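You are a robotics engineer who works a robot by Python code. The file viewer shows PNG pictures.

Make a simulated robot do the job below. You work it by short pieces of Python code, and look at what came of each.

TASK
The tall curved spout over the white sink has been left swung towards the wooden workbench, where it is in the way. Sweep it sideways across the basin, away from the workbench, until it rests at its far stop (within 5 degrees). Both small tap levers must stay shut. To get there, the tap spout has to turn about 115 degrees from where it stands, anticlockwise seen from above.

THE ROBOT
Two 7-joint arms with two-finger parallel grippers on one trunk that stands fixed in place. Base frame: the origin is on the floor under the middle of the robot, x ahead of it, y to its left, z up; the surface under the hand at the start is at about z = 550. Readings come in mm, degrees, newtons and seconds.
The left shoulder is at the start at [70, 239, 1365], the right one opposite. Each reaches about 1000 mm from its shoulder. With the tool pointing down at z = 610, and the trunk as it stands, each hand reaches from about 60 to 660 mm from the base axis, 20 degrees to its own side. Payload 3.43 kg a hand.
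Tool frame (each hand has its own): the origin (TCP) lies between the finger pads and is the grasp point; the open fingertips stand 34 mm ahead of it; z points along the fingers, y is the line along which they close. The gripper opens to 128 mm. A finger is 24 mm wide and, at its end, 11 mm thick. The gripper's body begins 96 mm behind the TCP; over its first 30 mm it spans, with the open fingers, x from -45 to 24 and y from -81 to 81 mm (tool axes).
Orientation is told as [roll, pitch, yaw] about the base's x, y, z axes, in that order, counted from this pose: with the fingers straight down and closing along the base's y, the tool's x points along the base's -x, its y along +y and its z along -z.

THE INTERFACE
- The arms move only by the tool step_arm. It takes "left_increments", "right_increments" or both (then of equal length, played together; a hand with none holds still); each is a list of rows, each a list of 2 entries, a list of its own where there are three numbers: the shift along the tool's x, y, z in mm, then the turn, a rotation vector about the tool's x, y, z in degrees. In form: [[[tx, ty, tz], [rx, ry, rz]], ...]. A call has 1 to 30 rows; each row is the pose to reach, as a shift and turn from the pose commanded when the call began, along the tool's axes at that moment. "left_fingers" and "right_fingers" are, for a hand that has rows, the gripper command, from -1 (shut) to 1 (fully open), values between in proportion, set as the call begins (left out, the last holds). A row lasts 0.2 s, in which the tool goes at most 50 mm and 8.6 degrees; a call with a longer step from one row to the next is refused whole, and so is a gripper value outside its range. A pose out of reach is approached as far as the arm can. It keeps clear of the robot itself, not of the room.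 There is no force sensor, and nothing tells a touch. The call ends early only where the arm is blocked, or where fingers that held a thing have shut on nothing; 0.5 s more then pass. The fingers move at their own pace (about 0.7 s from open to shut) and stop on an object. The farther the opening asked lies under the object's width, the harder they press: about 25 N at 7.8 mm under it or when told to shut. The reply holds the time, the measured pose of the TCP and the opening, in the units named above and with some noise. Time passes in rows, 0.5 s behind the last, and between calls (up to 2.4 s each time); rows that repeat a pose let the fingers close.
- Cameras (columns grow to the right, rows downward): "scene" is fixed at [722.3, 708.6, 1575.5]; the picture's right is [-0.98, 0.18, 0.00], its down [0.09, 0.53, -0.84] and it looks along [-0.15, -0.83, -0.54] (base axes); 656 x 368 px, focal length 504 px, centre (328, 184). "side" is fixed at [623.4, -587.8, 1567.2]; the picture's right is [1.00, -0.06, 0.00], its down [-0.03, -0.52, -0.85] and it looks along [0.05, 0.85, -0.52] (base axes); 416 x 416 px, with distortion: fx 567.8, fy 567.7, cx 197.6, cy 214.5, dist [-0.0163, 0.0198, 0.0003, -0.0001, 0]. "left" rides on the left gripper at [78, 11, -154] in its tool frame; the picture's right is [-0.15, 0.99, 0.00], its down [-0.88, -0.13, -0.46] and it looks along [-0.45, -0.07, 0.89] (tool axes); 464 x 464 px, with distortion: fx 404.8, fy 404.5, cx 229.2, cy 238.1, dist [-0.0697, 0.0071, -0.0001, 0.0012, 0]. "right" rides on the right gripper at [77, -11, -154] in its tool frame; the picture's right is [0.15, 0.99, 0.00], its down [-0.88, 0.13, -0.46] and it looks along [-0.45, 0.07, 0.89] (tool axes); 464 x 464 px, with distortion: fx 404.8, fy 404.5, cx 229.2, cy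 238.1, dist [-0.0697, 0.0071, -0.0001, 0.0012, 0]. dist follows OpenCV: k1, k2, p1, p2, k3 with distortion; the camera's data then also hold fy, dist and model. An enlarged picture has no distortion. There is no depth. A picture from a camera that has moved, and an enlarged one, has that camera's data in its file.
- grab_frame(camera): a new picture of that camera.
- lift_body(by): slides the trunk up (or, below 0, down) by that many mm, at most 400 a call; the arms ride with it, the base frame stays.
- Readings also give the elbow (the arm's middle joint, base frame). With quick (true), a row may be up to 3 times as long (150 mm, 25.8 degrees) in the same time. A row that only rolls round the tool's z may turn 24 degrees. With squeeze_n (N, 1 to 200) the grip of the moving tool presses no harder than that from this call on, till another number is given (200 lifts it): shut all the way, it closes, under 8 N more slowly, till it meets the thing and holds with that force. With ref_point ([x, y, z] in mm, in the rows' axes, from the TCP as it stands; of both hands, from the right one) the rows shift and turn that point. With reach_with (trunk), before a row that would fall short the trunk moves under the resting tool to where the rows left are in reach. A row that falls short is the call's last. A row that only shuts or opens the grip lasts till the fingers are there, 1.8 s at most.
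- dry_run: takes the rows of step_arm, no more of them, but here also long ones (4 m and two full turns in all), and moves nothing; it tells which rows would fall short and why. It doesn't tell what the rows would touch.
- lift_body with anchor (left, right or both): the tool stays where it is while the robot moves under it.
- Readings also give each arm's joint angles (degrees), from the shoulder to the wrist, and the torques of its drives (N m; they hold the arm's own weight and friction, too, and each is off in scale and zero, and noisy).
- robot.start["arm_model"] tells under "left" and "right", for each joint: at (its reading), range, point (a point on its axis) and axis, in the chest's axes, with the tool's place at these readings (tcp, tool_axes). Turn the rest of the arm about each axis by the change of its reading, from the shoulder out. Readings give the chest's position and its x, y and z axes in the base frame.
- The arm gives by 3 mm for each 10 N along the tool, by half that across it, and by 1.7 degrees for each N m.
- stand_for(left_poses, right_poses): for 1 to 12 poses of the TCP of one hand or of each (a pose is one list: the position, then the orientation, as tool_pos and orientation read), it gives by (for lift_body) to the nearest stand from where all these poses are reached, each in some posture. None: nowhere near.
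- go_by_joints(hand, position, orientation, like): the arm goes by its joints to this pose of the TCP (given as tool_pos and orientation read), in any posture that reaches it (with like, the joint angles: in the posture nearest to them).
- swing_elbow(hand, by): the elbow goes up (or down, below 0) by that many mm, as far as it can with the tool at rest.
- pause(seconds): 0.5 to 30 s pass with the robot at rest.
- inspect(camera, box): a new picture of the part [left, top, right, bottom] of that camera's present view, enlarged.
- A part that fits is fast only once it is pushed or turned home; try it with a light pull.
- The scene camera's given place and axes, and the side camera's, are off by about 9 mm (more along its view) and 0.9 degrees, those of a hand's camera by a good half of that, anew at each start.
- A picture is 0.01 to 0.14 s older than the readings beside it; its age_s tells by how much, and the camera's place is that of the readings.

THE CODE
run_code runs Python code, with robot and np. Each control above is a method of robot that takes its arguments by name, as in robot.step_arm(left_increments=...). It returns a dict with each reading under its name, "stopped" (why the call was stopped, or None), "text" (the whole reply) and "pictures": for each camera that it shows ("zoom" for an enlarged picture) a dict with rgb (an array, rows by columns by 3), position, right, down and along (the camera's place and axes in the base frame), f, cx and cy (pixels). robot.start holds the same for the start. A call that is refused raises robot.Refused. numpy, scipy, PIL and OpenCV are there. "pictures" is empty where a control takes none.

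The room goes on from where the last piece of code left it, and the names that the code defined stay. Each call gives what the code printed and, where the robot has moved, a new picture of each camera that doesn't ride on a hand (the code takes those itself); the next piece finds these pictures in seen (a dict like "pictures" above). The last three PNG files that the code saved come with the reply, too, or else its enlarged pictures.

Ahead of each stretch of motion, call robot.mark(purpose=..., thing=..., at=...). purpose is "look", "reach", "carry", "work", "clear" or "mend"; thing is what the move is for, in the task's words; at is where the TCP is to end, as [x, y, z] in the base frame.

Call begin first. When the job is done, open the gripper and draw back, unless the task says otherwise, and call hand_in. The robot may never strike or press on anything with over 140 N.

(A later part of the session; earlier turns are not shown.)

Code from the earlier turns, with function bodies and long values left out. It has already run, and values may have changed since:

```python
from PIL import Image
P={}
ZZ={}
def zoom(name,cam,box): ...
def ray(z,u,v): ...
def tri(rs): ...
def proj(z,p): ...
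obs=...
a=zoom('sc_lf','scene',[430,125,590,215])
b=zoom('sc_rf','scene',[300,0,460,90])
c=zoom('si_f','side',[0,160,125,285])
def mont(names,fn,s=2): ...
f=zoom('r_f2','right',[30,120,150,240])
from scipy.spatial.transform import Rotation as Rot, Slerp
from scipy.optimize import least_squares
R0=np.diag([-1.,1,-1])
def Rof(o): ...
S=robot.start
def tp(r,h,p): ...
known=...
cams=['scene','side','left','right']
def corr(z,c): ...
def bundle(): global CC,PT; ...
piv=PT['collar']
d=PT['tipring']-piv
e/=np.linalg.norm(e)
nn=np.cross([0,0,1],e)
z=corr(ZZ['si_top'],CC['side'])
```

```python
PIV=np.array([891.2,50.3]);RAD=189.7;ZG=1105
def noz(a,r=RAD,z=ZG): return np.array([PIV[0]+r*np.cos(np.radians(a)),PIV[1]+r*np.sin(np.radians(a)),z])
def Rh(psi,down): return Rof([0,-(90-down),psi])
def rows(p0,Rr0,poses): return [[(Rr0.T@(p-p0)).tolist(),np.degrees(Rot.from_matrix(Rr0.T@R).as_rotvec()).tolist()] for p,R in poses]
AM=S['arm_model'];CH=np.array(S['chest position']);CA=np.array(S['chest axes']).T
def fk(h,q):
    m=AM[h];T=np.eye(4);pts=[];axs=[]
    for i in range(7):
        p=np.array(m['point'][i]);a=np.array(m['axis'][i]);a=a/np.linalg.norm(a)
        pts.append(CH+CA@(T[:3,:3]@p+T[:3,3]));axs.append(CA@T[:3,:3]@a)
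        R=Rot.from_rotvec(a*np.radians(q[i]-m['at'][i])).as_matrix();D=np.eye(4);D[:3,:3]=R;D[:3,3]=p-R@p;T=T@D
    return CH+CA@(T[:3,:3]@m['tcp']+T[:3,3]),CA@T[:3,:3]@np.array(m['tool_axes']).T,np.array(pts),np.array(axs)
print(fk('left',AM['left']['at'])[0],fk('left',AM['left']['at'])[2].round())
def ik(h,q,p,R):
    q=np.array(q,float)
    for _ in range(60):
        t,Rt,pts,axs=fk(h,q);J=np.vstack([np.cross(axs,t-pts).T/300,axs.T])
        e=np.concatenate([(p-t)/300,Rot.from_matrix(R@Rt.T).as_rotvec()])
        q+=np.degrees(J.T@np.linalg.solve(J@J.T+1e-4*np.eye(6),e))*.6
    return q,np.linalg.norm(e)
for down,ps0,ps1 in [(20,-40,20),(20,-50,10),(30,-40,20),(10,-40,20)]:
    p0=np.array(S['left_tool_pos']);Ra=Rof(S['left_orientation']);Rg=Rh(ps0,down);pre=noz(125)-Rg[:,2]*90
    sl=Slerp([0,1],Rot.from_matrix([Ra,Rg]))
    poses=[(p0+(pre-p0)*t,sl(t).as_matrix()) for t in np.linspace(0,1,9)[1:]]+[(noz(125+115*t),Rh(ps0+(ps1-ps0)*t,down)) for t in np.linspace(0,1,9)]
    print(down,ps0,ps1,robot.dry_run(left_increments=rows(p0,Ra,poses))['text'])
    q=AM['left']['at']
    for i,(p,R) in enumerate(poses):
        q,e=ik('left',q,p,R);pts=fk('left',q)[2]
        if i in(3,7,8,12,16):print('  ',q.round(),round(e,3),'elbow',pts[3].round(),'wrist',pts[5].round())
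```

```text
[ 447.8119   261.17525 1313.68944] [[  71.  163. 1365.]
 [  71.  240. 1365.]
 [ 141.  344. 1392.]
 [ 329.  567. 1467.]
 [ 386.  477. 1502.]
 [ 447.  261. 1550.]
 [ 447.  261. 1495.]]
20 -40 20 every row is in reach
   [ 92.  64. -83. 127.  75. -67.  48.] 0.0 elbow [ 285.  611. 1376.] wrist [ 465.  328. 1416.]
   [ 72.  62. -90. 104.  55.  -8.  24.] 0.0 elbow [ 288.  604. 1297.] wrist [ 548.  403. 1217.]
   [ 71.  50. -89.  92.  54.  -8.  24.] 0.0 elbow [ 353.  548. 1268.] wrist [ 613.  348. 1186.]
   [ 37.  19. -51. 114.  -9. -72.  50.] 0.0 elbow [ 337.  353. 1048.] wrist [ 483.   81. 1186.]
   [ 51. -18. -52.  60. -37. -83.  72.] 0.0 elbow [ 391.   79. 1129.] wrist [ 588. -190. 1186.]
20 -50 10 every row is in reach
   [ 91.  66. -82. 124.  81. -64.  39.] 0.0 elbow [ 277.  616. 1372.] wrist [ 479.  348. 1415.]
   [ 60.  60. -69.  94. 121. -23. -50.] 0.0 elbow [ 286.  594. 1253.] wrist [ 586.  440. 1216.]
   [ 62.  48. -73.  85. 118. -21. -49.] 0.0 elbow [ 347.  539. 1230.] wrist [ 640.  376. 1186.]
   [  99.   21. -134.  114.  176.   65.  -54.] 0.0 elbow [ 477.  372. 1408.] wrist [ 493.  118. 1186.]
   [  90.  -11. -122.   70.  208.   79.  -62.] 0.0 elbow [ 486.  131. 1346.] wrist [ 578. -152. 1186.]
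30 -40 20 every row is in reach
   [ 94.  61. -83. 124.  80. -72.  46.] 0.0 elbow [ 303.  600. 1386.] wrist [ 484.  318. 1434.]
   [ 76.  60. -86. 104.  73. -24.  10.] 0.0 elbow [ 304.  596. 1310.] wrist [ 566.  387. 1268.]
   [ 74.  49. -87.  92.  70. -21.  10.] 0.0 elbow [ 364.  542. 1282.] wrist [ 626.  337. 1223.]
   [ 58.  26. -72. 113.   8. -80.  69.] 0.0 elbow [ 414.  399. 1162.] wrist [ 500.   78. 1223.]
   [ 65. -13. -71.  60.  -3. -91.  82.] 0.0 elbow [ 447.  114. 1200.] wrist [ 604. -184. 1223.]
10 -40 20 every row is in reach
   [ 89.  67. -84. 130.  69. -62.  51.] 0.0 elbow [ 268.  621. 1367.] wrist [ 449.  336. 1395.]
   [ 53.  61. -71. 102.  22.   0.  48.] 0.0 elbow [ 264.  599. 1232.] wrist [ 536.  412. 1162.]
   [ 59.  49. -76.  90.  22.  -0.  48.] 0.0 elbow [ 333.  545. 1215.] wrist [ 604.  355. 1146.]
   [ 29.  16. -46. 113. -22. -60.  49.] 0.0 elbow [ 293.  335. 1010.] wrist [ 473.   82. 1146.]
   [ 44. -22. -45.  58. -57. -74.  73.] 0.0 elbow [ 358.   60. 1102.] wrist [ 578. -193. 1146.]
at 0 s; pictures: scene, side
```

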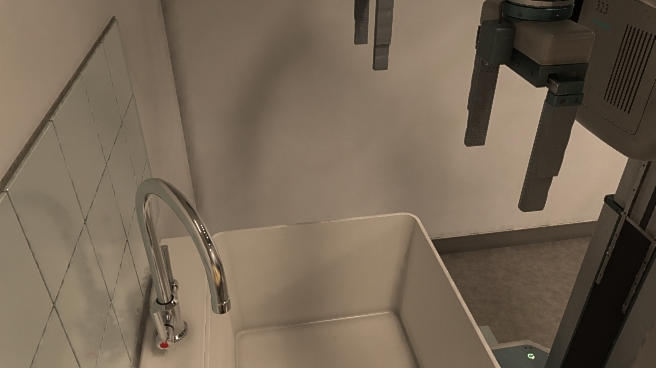

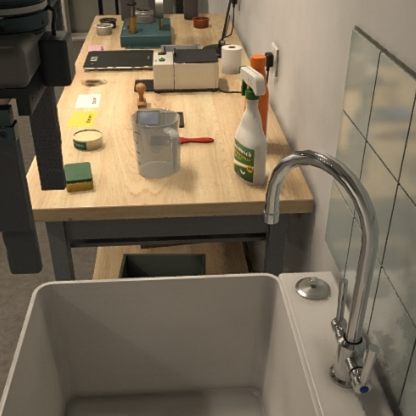

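```python
o,d=ray(P['scene'],500,248);print('side wall foot',o-d*o[2]/d[2])
DOWN=25;PS0=-25;PS1=20;A0=125.1
p0=np.array(S['left_tool_pos']);Ra=Rof([0,0,0]);Rg=Rh(PS0,DOWN);pg=noz(A0)
c1=pg-Rg[:,2]*170
sl=Slerp([0,1],Rot.from_matrix([Ra,Rg]))
sm=lambda t:(lambda u:u*u*(3-2*u))(np.clip(t,0,1))
N=17;L=[];Rr=[]
pr0=np.array(S['right_tool_pos']);pr1=np.array([440,-360,1325.])
for i in range(1,N+1):
    s=sm(i/N);L.append(((1-s)**2*p0+2*s*(1-s)*c1+s*s*pg,sl(sm(i/(N-3))).as_matrix()));Rr.append((pr0+(pr1-pr0)*s,Ra))
lr=rows(p0,Ra,L);rr=rows(pr0,Ra,Rr)
t=robot.dry_run(left_increments=lr,right_increments=rr)['text'];print(t)
if 'every row is in reach' in t and (o-d*o[2]/d[2])[1]<-850:
    robot.mark(purpose='reach',thing='tap spout',at=pg.round().tolist())
    r1=robot.step_arm(left_increments=lr,right_increments=rr,left_fingers=0.1);print(r1['text'])
    cmd=(pg,Rg)
    H1=robot.grab_frame(camera='left')['pictures']['left'];mont([H1['rgb']],'z1.png')
```

```text
side wall foot [-424.80664199 -996.34357088    0.        ]
every row is in reach
time: 4.8
left_tool_pos: [778.7, 204.3, 1105.1]
left_orientation: [-0.2, -64.7, -25.1]
left_opening: 70.6
left_joint angles: [69.0, 49.0, -84.0, 101.7, 22.0, -32.2, 60.4]
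left_joint torques: [22.67, 5.12, 10.29, 2.02, -0.06, 0.39, 0.03]
left_elbow: [354.8, 541.9, 1260.0]
right_tool_pos: [439.8, -359.5, 1326.7]
right_orientation: [0.1, 0.1, -0.1]
right_opening: 127.9
right_joint angles: [110.3, 66.3, -79.5, 122.5, -66.6, 109.4, -119.0]
right_joint torques: [12.6, -3.31, 8.46, -3.67, 0.17, 0.19, 0.14]
right_elbow: [257.7, -620.7, 1441.0]
left joints allow a turn about the tool's z of: [310.0, -210.0]
right joints allow a turn about the tool's z of: [300.0, -50.0]
trunk travel left (down, up): [-845.0, 95.0]
chest position: [4.6, -1.2, 1363.2]
chest axes: [[1.0, 0.0, -0.0035], [0.0, 1.0, 0.0003], [0.0035, -0.0003, 1.0]]
at 5 s; pictures: scene, side, z1.png
```

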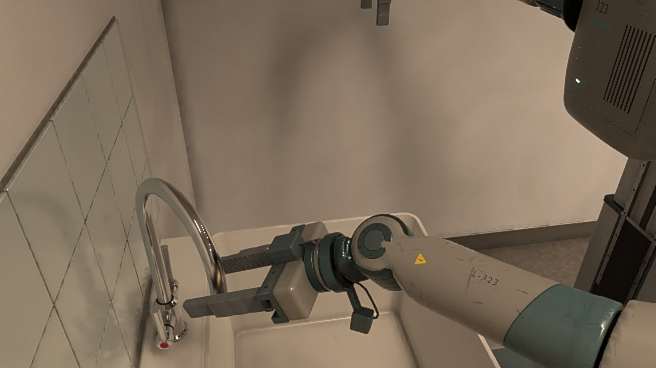

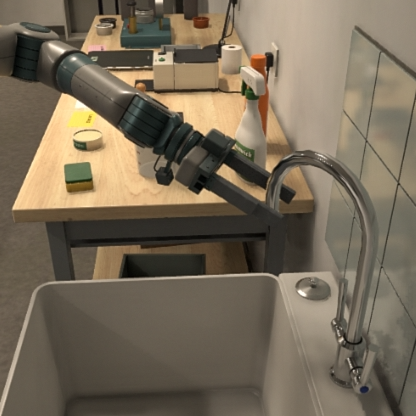

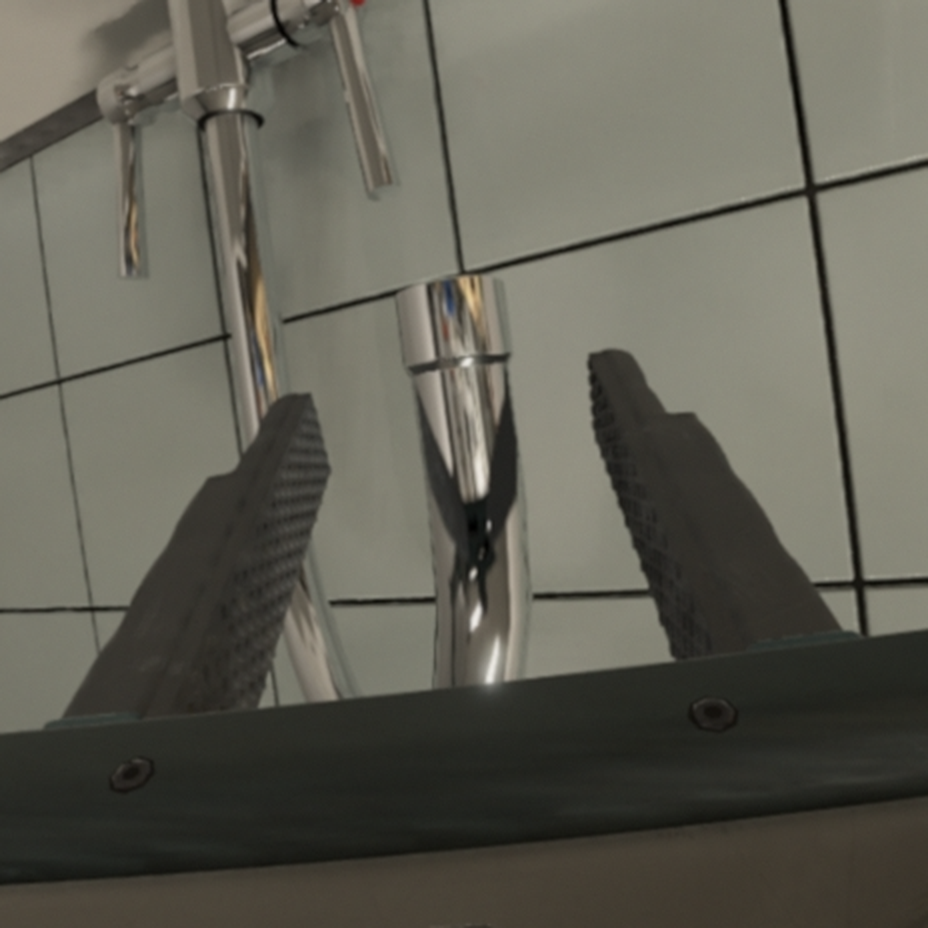

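```python
H1['cam']='left';ZZ['l_1']=H1
for k,(u,v) in {'tipring':(459,366),'collar':(230,122),'redtop':(383,190),'bluetop':(134,274)}.items():
    print(k,proj(corr(H1,CC['left']),PT[k])*2,(u,v));obs[k].append(('l_1',u/2,v/2))
bundle()
g=robot.grab_frame(camera='left');print(g['text'],g['pictures']['left']['position'],H1['position'])
print(Rg.T@(PT['tipring']+[0,0,24]-np.array(r1['left_tool_pos'])))
```

```text
tipring [451.04998329 354.56968758] (459, 366)
collar [224.37216823 118.50680849] (230, 122)
redtop [379.1421852  188.64663617] (383, 190)
bluetop [126.42532722 276.53674802] (134, 274)
cost 22.76892233523185 112 2.637385694950127
scene [-3.54 -1.44  3.38 -0.16 -0.17  0.09]
side [-4.97  1.69 12.52  0.03 -0.16 -0.15]
left [ 2.5   0.64 -7.35 -0.33 -0.17 -0.08]
right [ 0.35  0.62  2.88 -0.59 -0.21  0.19]
collar [893.5  50.8 945.4] [1.6 1.2 1.1]
tipring [ 784.   206.  1082.5] [1.3 1.  0.7]
redtop [892.9 125.2 997.5] [1.6 1.1 0.9]
bluetop [893.1 -23.1 997.4] [1.4 1.5 0.9]
redcap [892.8 125.1 915. ] [1.8 1.3 1.4]
bluecap [892.4 -23.1 914.9] [1.8 1.4 1.5]
flange [892.5  50.9 867.6] [1.7 1.3 1.8]
drain [622.2  52.  565.3] [2.5 1.8 6.5]
plug [890.5 269.6 871.4] [2.3 1.6 2.2]
R 189.95203117671252 ang 125.18773483271382
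taken [ 628.2  286.2 1101. ] [ 628.2  286.2 1101. ]
[-2.96966263  3.82067993  3.14812445]
at 5 s; pictures: none, as the robot has not moved
```

```python
PIV=np.array([893.0,50.8]);RAD=190.;A0=125.2
pm=np.array(r1['left_tool_pos']);tg=pm+(noz(A0)-pm)*0.85
robot.mark(purpose='reach',thing='tap spout',at=tg.round().tolist())
r2=robot.step_arm(left_increments=rows(pm,Rg,[(pm+(tg-pm)*s,Rg) for s in (.5,.85,1,1)]),left_fingers=-1,squeeze_n=15)
print(r2['text'],tg)
H2=robot.grab_frame(camera='left')['pictures']['left'];mont([H2['rgb']],'z1.png')
```

```text
time: 6.2
left_tool_pos: [784.5, 204.1, 1105.8]
left_orientation: [0.0, -65.0, -25.1]
left_opening: 34.7
left_joint angles: [69.0, 48.7, -84.0, 100.8, 22.1, -31.5, 60.1]
left_joint torques: [23.93, 5.25, 9.59, 2.13, 0.07, 0.43, 0.02]
left_elbow: [357.7, 541.2, 1255.0]
right_tool_pos: [439.9, -359.6, 1326.6]
right_orientation: [0.1, 0.1, -0.1]
right_opening: 127.9
right_joint angles: [110.3, 66.3, -79.5, 122.5, -66.5, 109.4, -119.0]
right_joint torques: [12.8, -4.49, 8.45, -3.96, 0.1, 0.18, 0.16]
right_elbow: [257.7, -620.7, 1441.0]
left joints allow a turn about the tool's z of: [310.0, -210.0]
trunk travel left (down, up): [-845.0, 95.0]
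chest position: [4.8, -1.2, 1363.2]
chest axes: [[1.0, 0.0, -0.0037], [0.0, 1.0, 0.0004], [0.0037, -0.0004, 1.0]] [ 782.90817118  205.58552913 1105.015     ]
at 7 s; pictures: scene, side, z1.png
```

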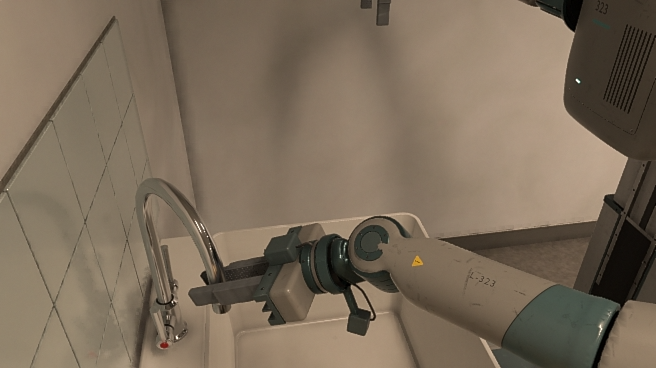

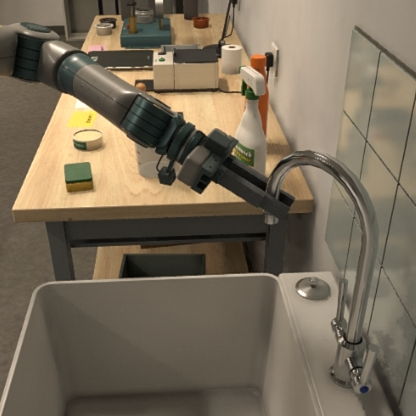

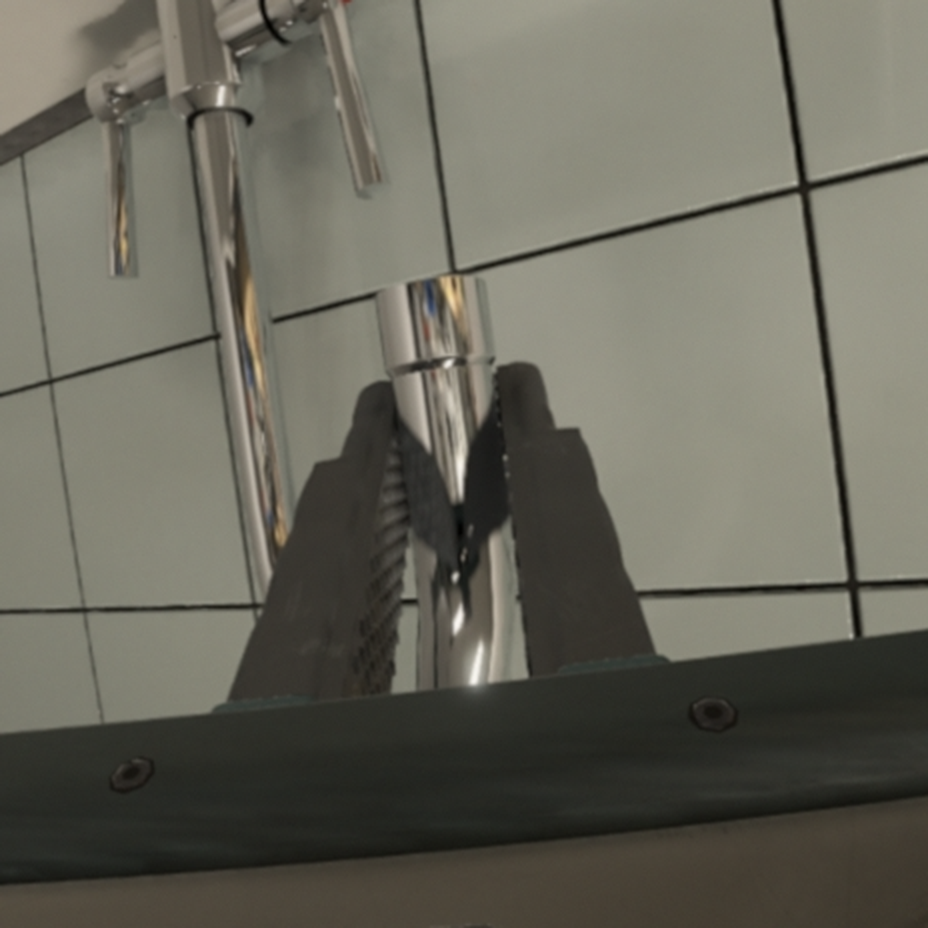

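```python
g=robot.grab_frame(camera='left');H3=g['pictures']['left'];print({k:v for k,v in g.items() if k!='pictures'},H3['position'],H2['position'])
zoom('si_g','side',[220,150,320,250]);mont([H3['rgb'],'si_g'],'z1.png');ZZ['si_g']['cam']='side'
```

```text
{'stopped': None, 'text': 'taken', 'taken': ''} [ 632.3  289.4 1102.8] [ 632.3  289.4 1102.8]
si_g (416, 416, 3) 2357.6 -93.0 268.1
at 7 s; pictures: z1.png
```

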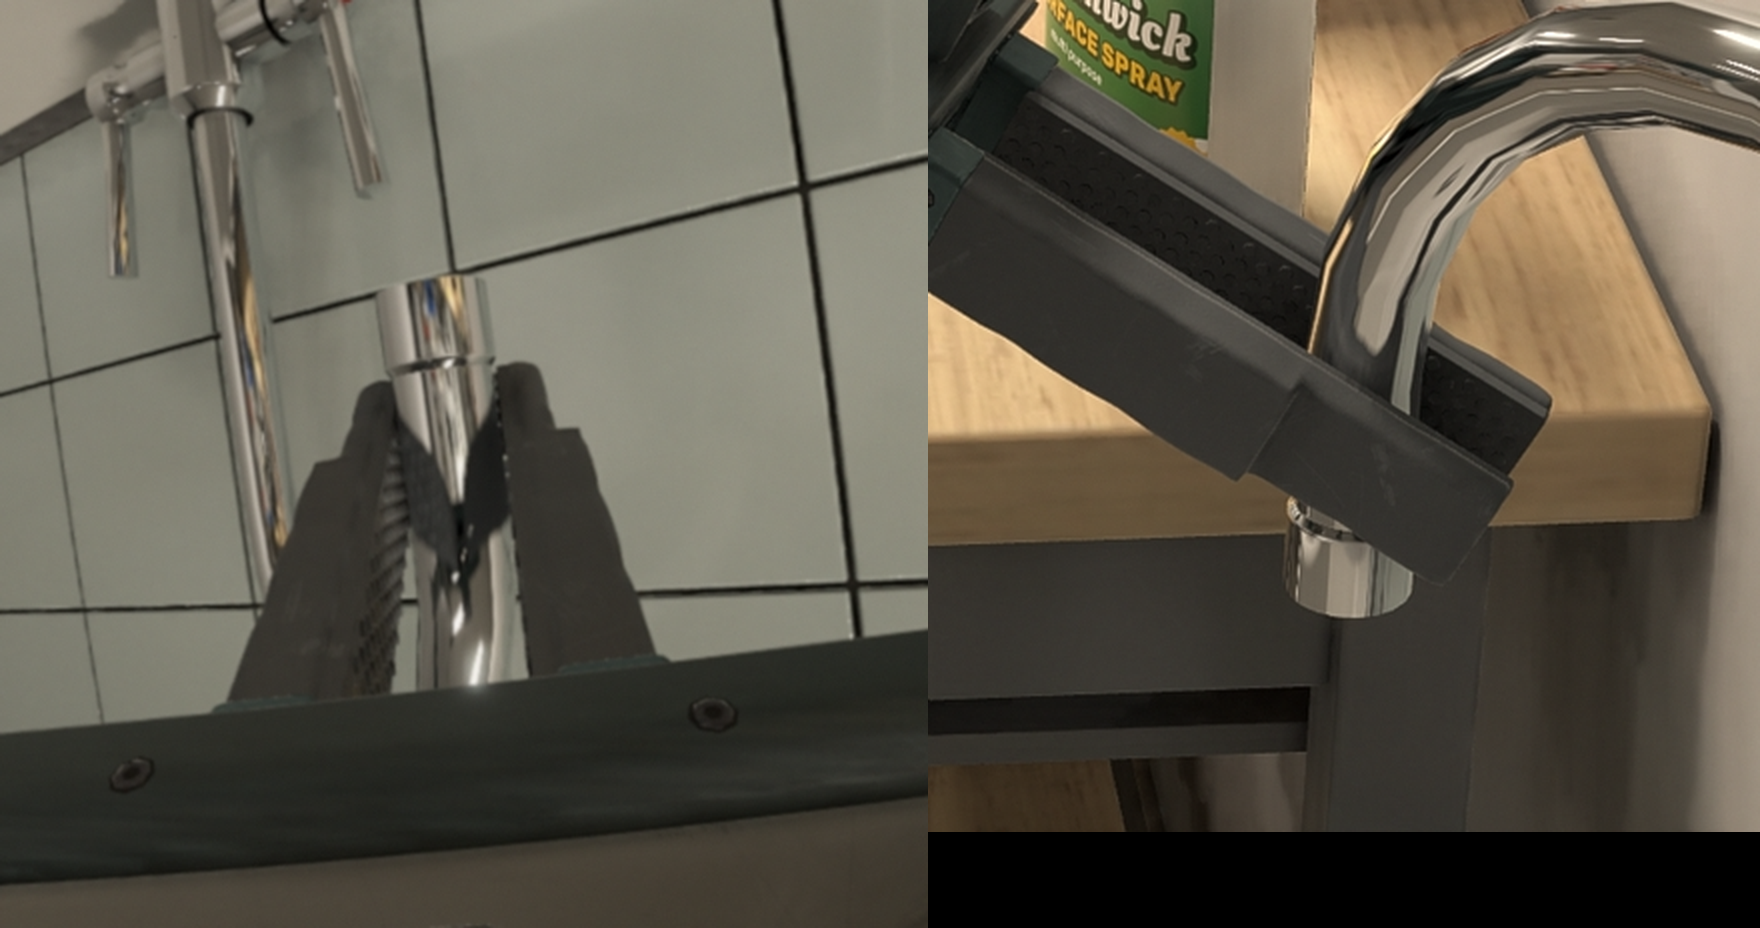

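```python
def psi(a): return PS0+(PS1-PS0)*(a-A0)/(240-A0)
def arc(a): return (noz(a),Rh(psi(a),DOWN))
N=27;A1=235.
tt=np.arange(N)+.5;vv=np.minimum(1,np.minimum(tt/5,(N-tt)/7));ss=np.cumsum(vv)/vv.sum()
L=[arc(A0+(A1-A0)*s) for s in ss]
lr=rows(tg,Rg,L)
t=robot.dry_run(left_increments=lr)['text'];print(t)
def rep(r):
    p=np.array(r['left_tool_pos']);d=p[:2]-PIV;print('TCP ang',np.degrees(np.arctan2(d[1],d[0]))%360,'rad',np.hypot(*d))
if 'every row is in reach' in t:
    robot.mark(purpose='work',thing='tap spout',at=noz(A1).round().tolist())
    r3=robot.step_arm(left_increments=lr);print(r3['text'],noz(A1),psi(A1));rep(r3)
    H4=robot.grab_frame(camera='left')['pictures']['left'];mont([H4['rgb']],'z1.png')
```

```text
every row is in reach
time: 12.4
left_tool_pos: [784.5, -106.1, 1105.6]
left_orientation: [-0.6, -65.1, 18.7]
left_opening: 23.0
left_joint angles: [64.4, -8.5, -76.8, 69.0, -5.3, -93.1, 85.8]
left_joint torques: [28.99, -5.95, 7.04, 4.18, -1.05, 0.48, -0.1]
left_elbow: [447.4, 144.1, 1188.9]
right_tool_pos: [439.8, -360.8, 1325.3]
right_orientation: [0.1, 0.1, -0.1]
right_opening: 127.9
right_joint angles: [110.3, 66.2, -79.6, 122.7, -66.5, 109.3, -118.7]
right_joint torques: [13.84, -3.69, 8.52, -4.01, 0.2, 0.14, 0.2]
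right_elbow: [258.8, -619.5, 1443.8]
left joints allow a turn about the tool's z of: [300.0, -100.0]
trunk travel left (down, up): [-845.0, 95.0]
chest position: [5.4, -2.9, 1365.0]
chest axes: [[1.0, 0.0, -0.0038], [0.0, 1.0, 0.0022], [0.0038, -0.0022, 1.0]] [ 784.19255002 -104.5931428  1105.        ] 18.04006968641115
TCP ang 235.33524008942183 rad 190.76126441182967
at 12 s; pictures: scene, side, z1.png
```

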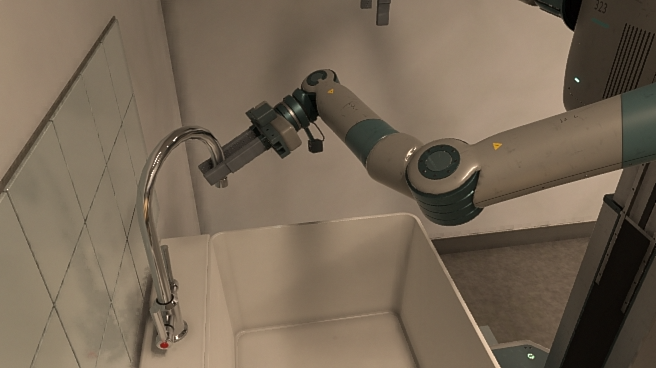

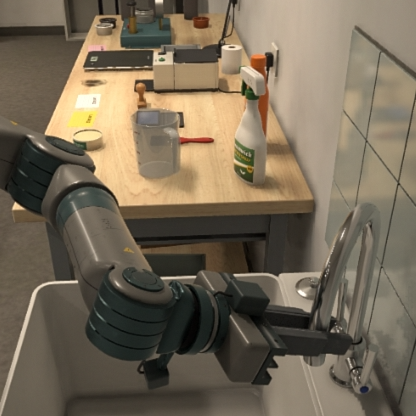

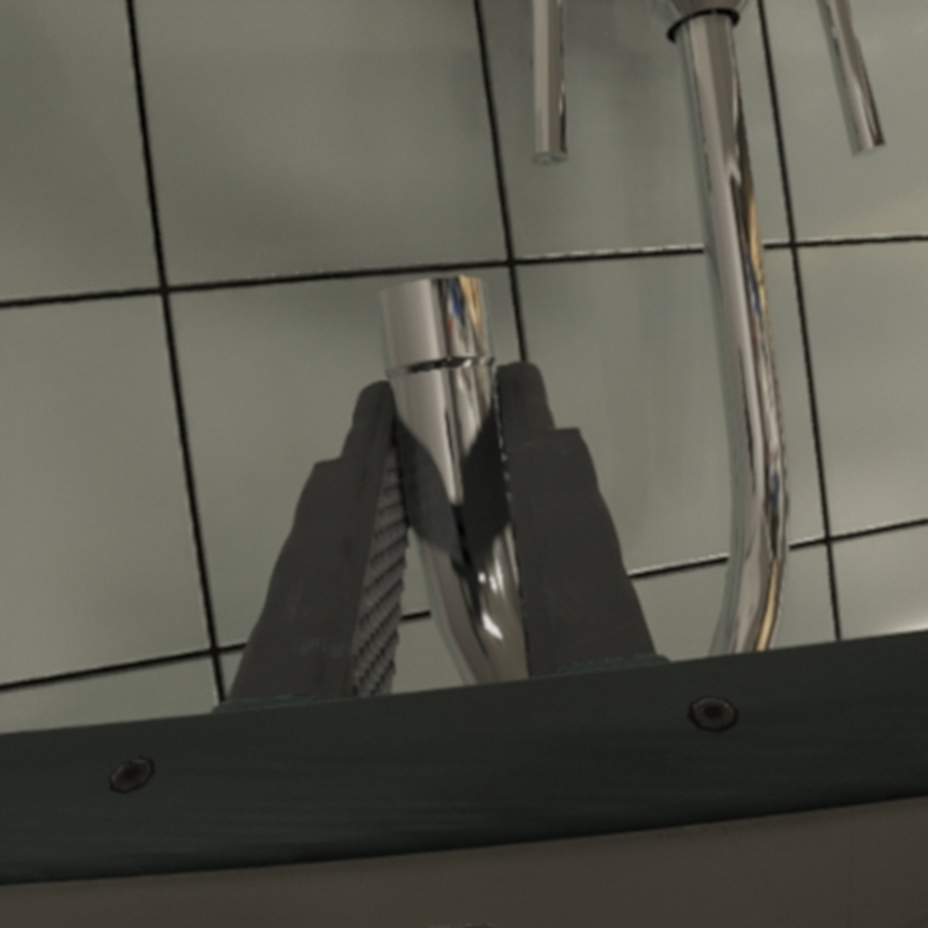

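```python
A2=241.
lr=rows(*arc(A1),[arc(a) for a in (236,237.3,238.5,239.4,240.1,240.6,A2)])
robot.mark(purpose='work',thing='tap spout',at=noz(A2).round().tolist())
r4=robot.step_arm(left_increments=lr);print(r4['text'],noz(A2),psi(A2));rep(r4)
def dF(ra,rb):
    t,Rt,pts,axs=fk('left',rb['left_joint angles']);J=np.cross(axs,t-pts)/1000
    dt=np.array(rb['left_joint torques'])-ra['left_joint torques'];w=1/np.array([1,1,.6,.6,.15,.15,.15])
    print('dtau',dt.round(2),'F',np.linalg.lstsq(J*w[:,None],dt*w,rcond=None)[0].round(1))
dF(r3,r4)
H5=robot.grab_frame(camera='left')['pictures']['left'];mont([H5['rgb']],'z1.png')
```

```text
time: 14.3
left_tool_pos: [799.6, -114.7, 1106.0]
left_orientation: [-0.9, -65.3, 21.4]
left_opening: 23.1
left_joint angles: [66.0, -12.4, -77.2, 60.3, -4.5, -90.8, 87.6]
left_joint torques: [30.36, -7.29, 6.4, 3.69, -1.3, 2.02, -0.12]
left_elbow: [451.9, 116.6, 1205.9]
right_tool_pos: [439.7, -360.8, 1326.0]
right_orientation: [0.1, 0.0, -0.1]
right_opening: 127.9
right_joint angles: [110.2, 66.2, -79.6, 122.5, -66.6, 109.3, -118.9]
right_joint torques: [11.85, -3.99, 8.29, -4.03, 0.07, 0.13, 0.07]
right_elbow: [256.7, -619.7, 1442.1]
left joints allow a turn about the tool's z of: [290.0, -100.0]
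trunk travel left (down, up): [-845.0, 95.0]
chest position: [2.8, -2.0, 1366.2]
chest axes: [[1.0, 0.0004, -0.0023], [-0.0004, 1.0, 0.0014], [0.0023, -0.0014, 1.0]] [ 801.03161504 -115.11535844 1105.        ] 20.39198606271777
TCP ang 240.56177029628725 rad 190.03633863027355
dtau [ 1.37 -1.34 -0.64 -0.49 -0.25  1.54 -0.02] F [ 7.3 -4.2 -1.1]
at 14 s; pictures: scene, side, z1.png
```

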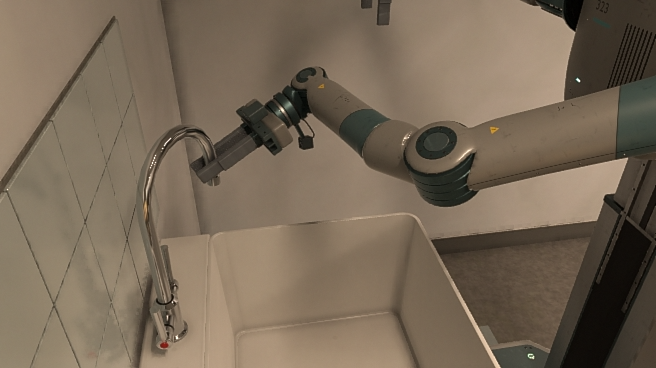

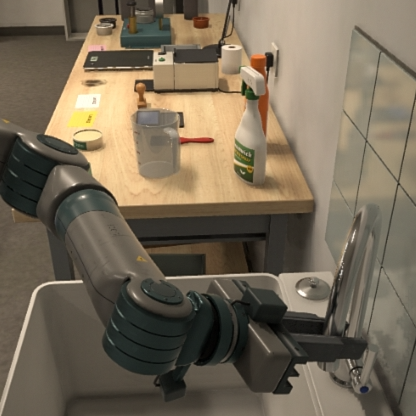

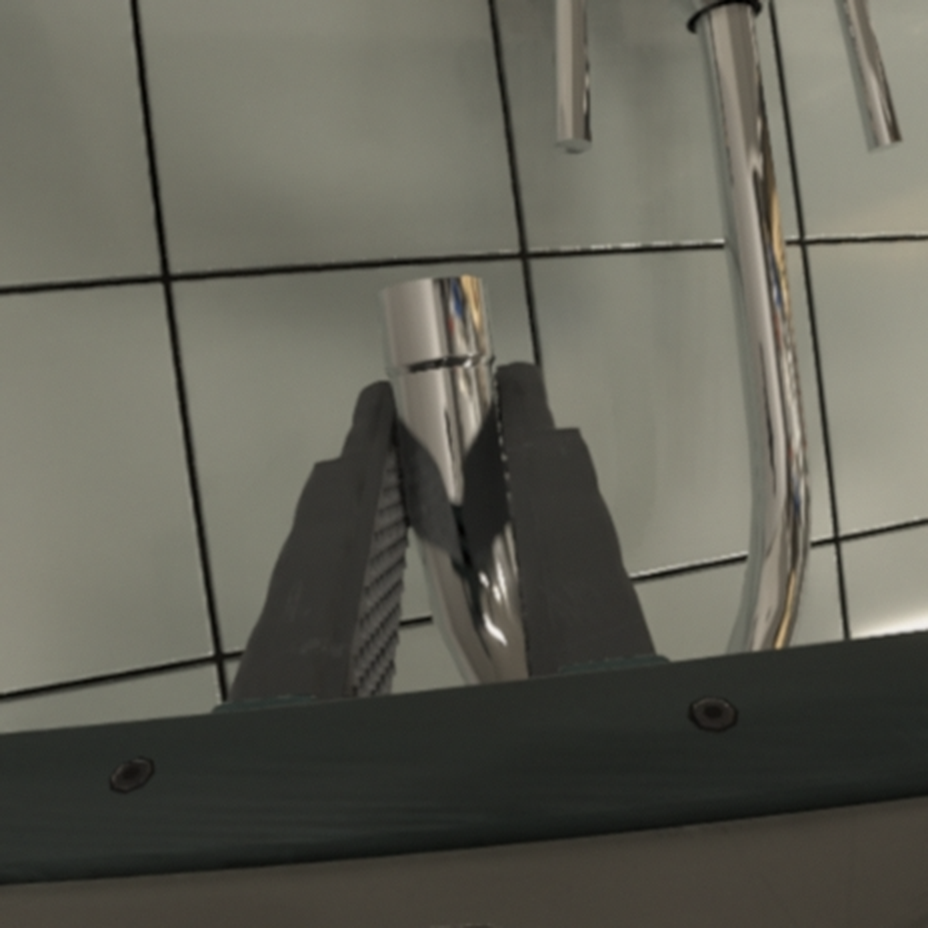

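```python
pa,Rb=arc(A2);pe=np.array([650,-40,1170.]);c1=pa-Rb[:,2]*100
N=10;L=[]
for i in range(1,N+1):
    s=sm(i/N);L.append(((1-s)**2*pa+2*s*(1-s)*c1+s*s*pe,Rh(psi(A2)+(-5-psi(A2))*s,DOWN)))
lr=rows(pa,Rb,L);t=robot.dry_run(left_increments=lr)['text'];print(t)
robot.mark(purpose='clear',thing='tap spout',at=pe.tolist())
r5=robot.step_arm(left_increments=[[[0,0,0],[0,0,0]]],left_fingers=1);print(r5['left_opening'],r5['left_tool_pos'],r5['stopped']);dF(r4,r5)
if r5['left_opening']>45 and 'every row is in reach' in t:
    r6=robot.step_arm(left_increments=lr);print(r6['text'])
    for n,c,b in [('sc_e','scene',[110,110,270,200]),('sc_e2','scene',[120,265,280,355]),('si_e','side',[290,275,416,401])]: zoom(n,c,b)['cam']=c
    Image.fromarray(np.vstack([ZZ['sc_e']['rgb'],ZZ['sc_e2']['rgb']])).resize((1312,1472),Image.LANCZOS).save('z1.png')
    H6=robot.grab_frame(camera='left')['pictures']['left'];mont(['si_e',H6['rgb']],'z2.png')
```

```text
every row is in reach
127.9 [802.2, -116.4, 1105.3] None
dtau [-3.73  1.21 -0.47  0.08  0.68 -1.94  0.1 ] F [-9.5  5.1 -0.6]
time: 19.0
left_tool_pos: [651.8, -41.3, 1171.5]
left_orientation: [-0.6, -65.0, -4.5]
left_opening: 127.9
left_joint angles: [63.9, 13.1, -77.1, 118.0, 2.7, -100.5, 76.3]
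left_joint torques: [22.47, -1.11, 8.41, 3.1, -0.48, 0.27, -0.04]
left_elbow: [450.9, 305.9, 1186.9]
right_tool_pos: [439.8, -360.6, 1327.0]
right_orientation: [0.1, 0.1, -0.1]
right_opening: 127.9
right_joint angles: [110.3, 66.2, -79.5, 122.6, -66.6, 109.4, -118.9]
right_joint torques: [12.77, -3.77, 8.86, -3.64, 0.1, 0.16, 0.15]
right_elbow: [259.7, -617.6, 1441.6]
left joints allow a turn about the tool's z of: [330.0, -130.0]
trunk travel left (down, up): [-845.0, 95.0]
chest position: [4.1, -2.5, 1365.4]
chest axes: [[1.0, 0.0001, -0.0036], [-0.0001, 1.0, 0.0016], [0.0036, -0.0016, 1.0]]
sc_e (368, 656, 3) 2059.8 892.3 302.6
sc_e2 (368, 656, 3) 2059.8 851.4 -331.2
si_e (416, 416, 3) 1866.5 -304.0 -199.0
at 19 s; pictures: scene, side, z1.png, z2.png
```

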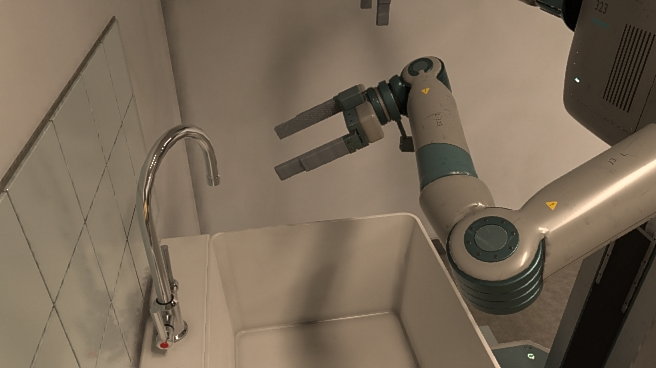

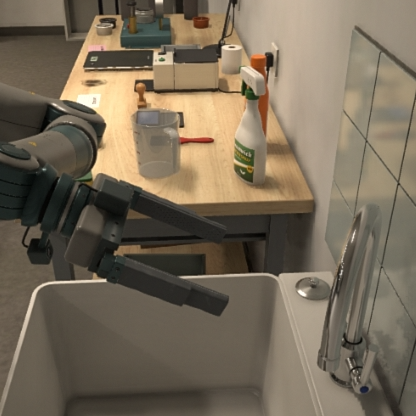

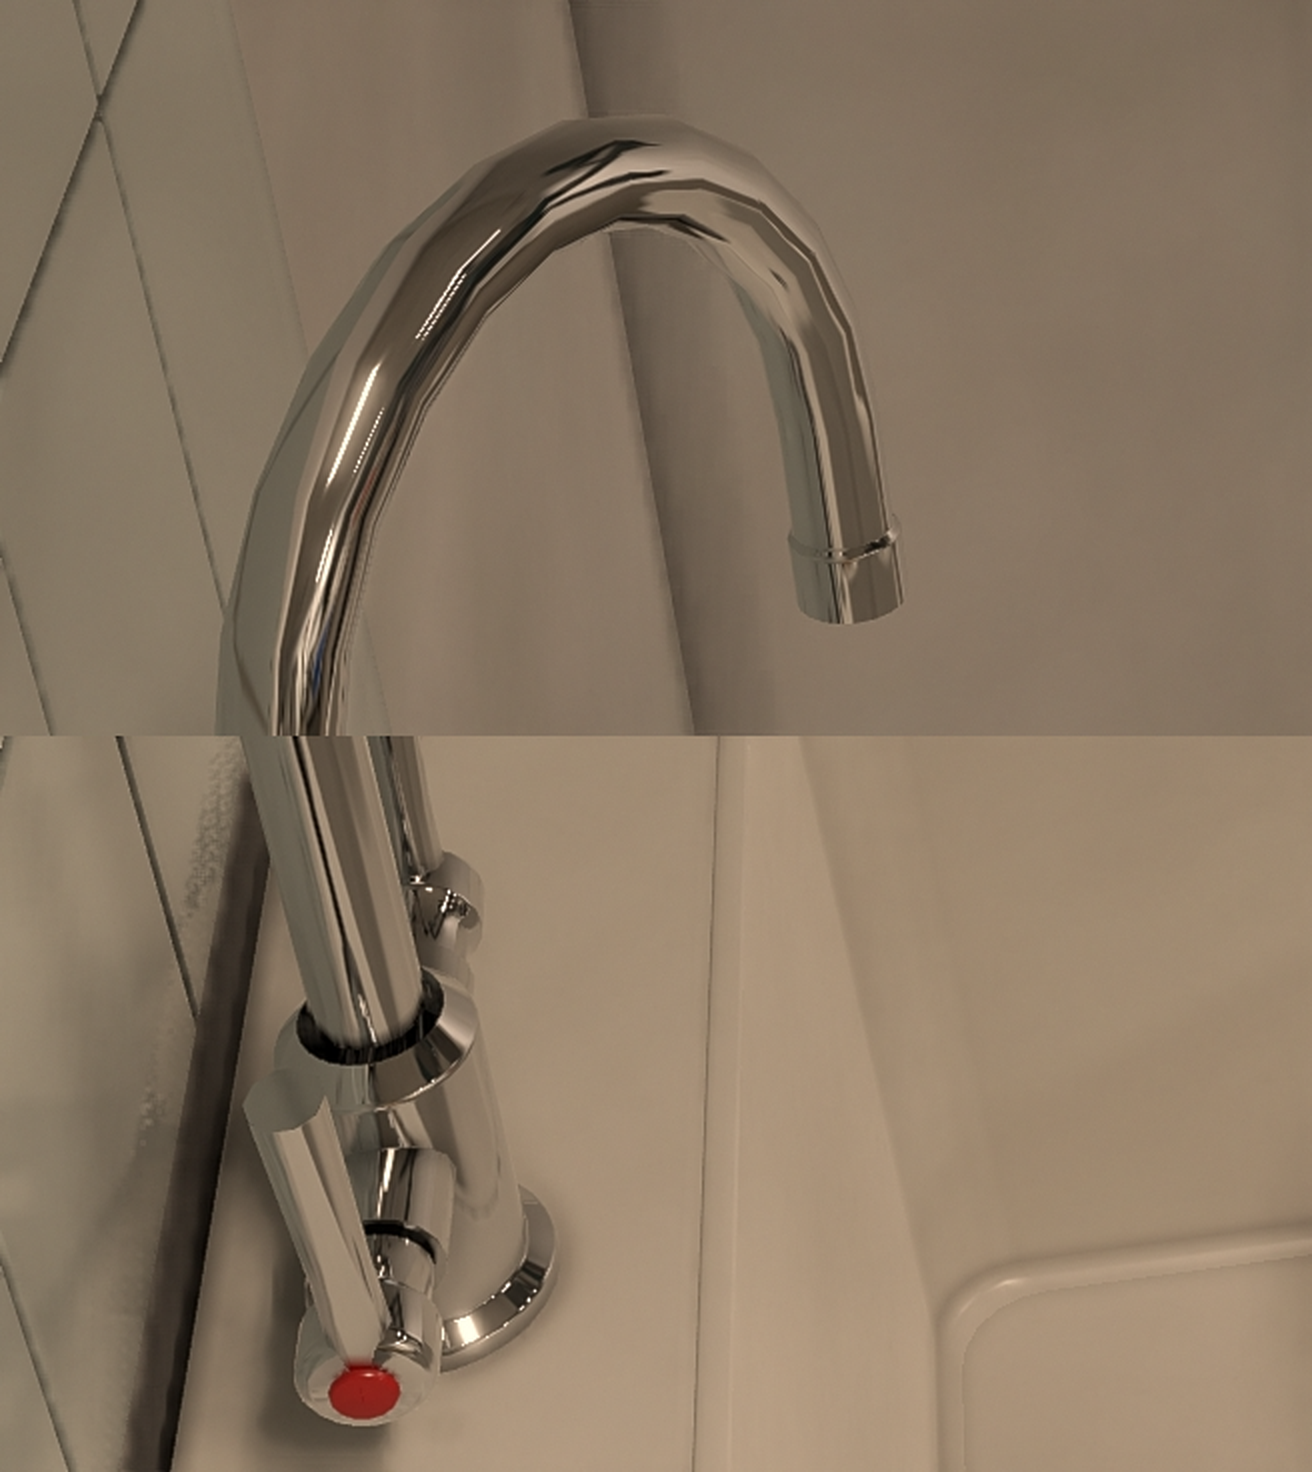

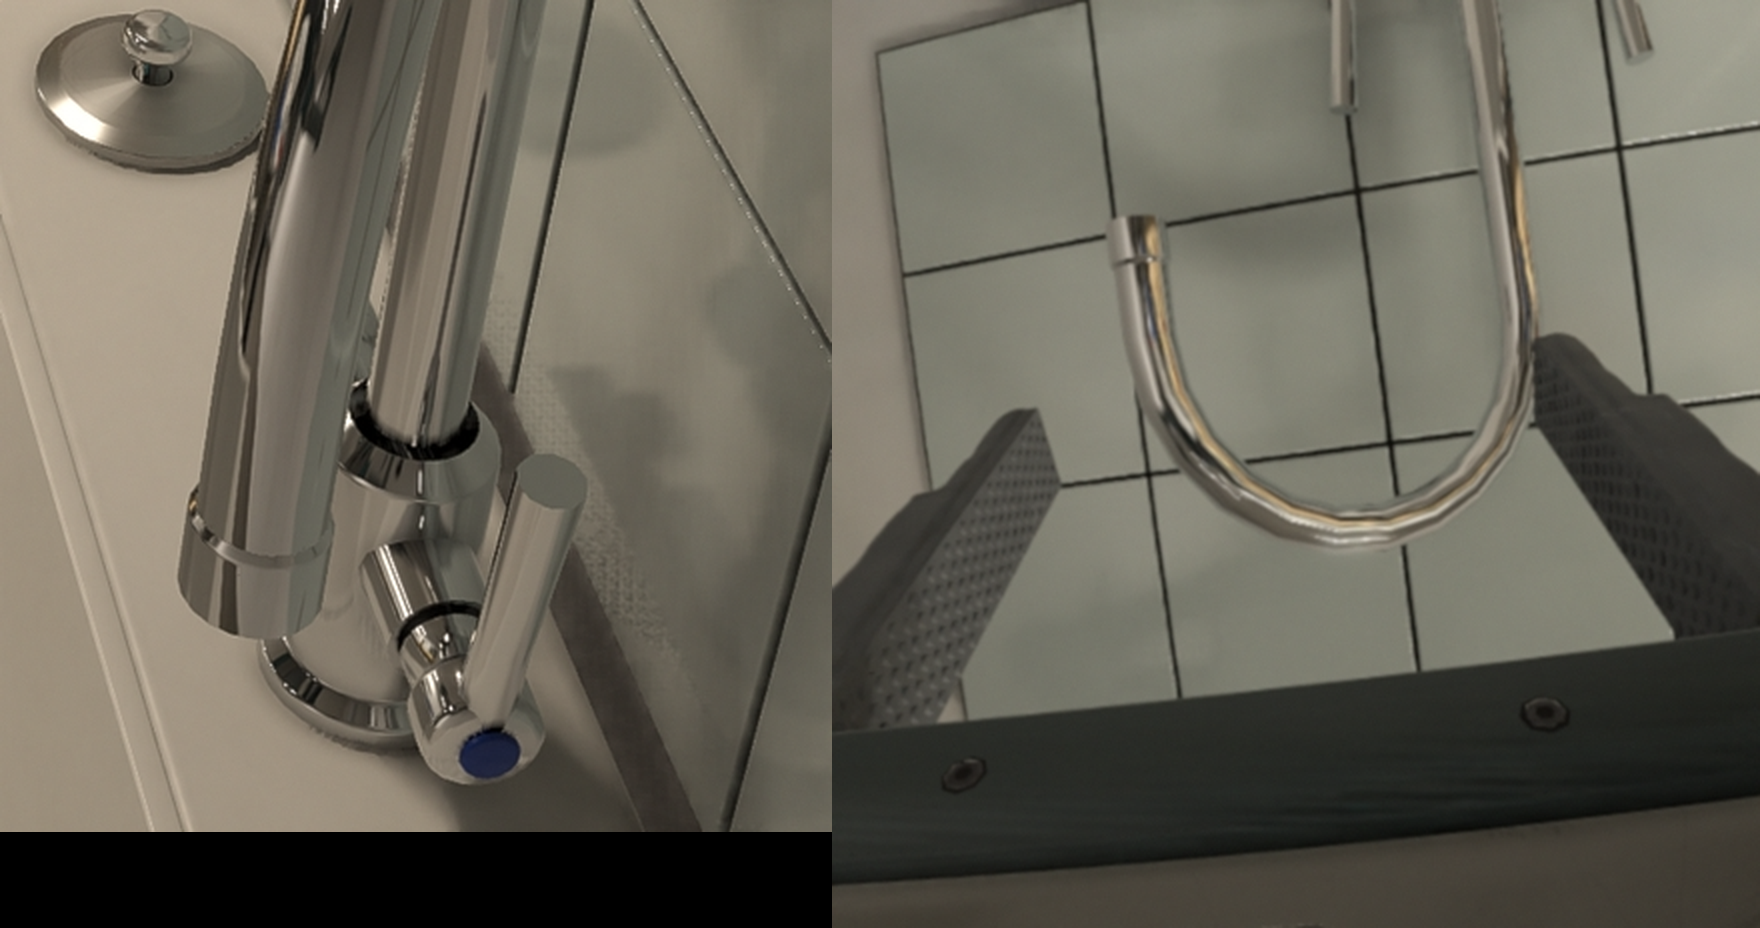

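```python
p,e=tri([ray(corr(ZZ['sc_e'],CC['scene']),844/2,533/2),ray(corr(ZZ['si_e'],CC['side']),261/2,517/2),ray(corr(H6,CC['left']),(1140-832)/2,262/2)])
d=p[:2]-PIV;a=np.degrees(np.arctan2(d[1],d[0]))%360;print(p,e,np.hypot(*d),a,'turned',a-A0)
```

```text
[ 798.4 -112.7 1082.9] [0.3, 0.6, 0.4] 188.89523551429244 239.946614630812 turned 114.746614630812
at 19 s; pictures: none, as the robot has not moved
```

Request:
hand_in()

```text
Handed in.
```

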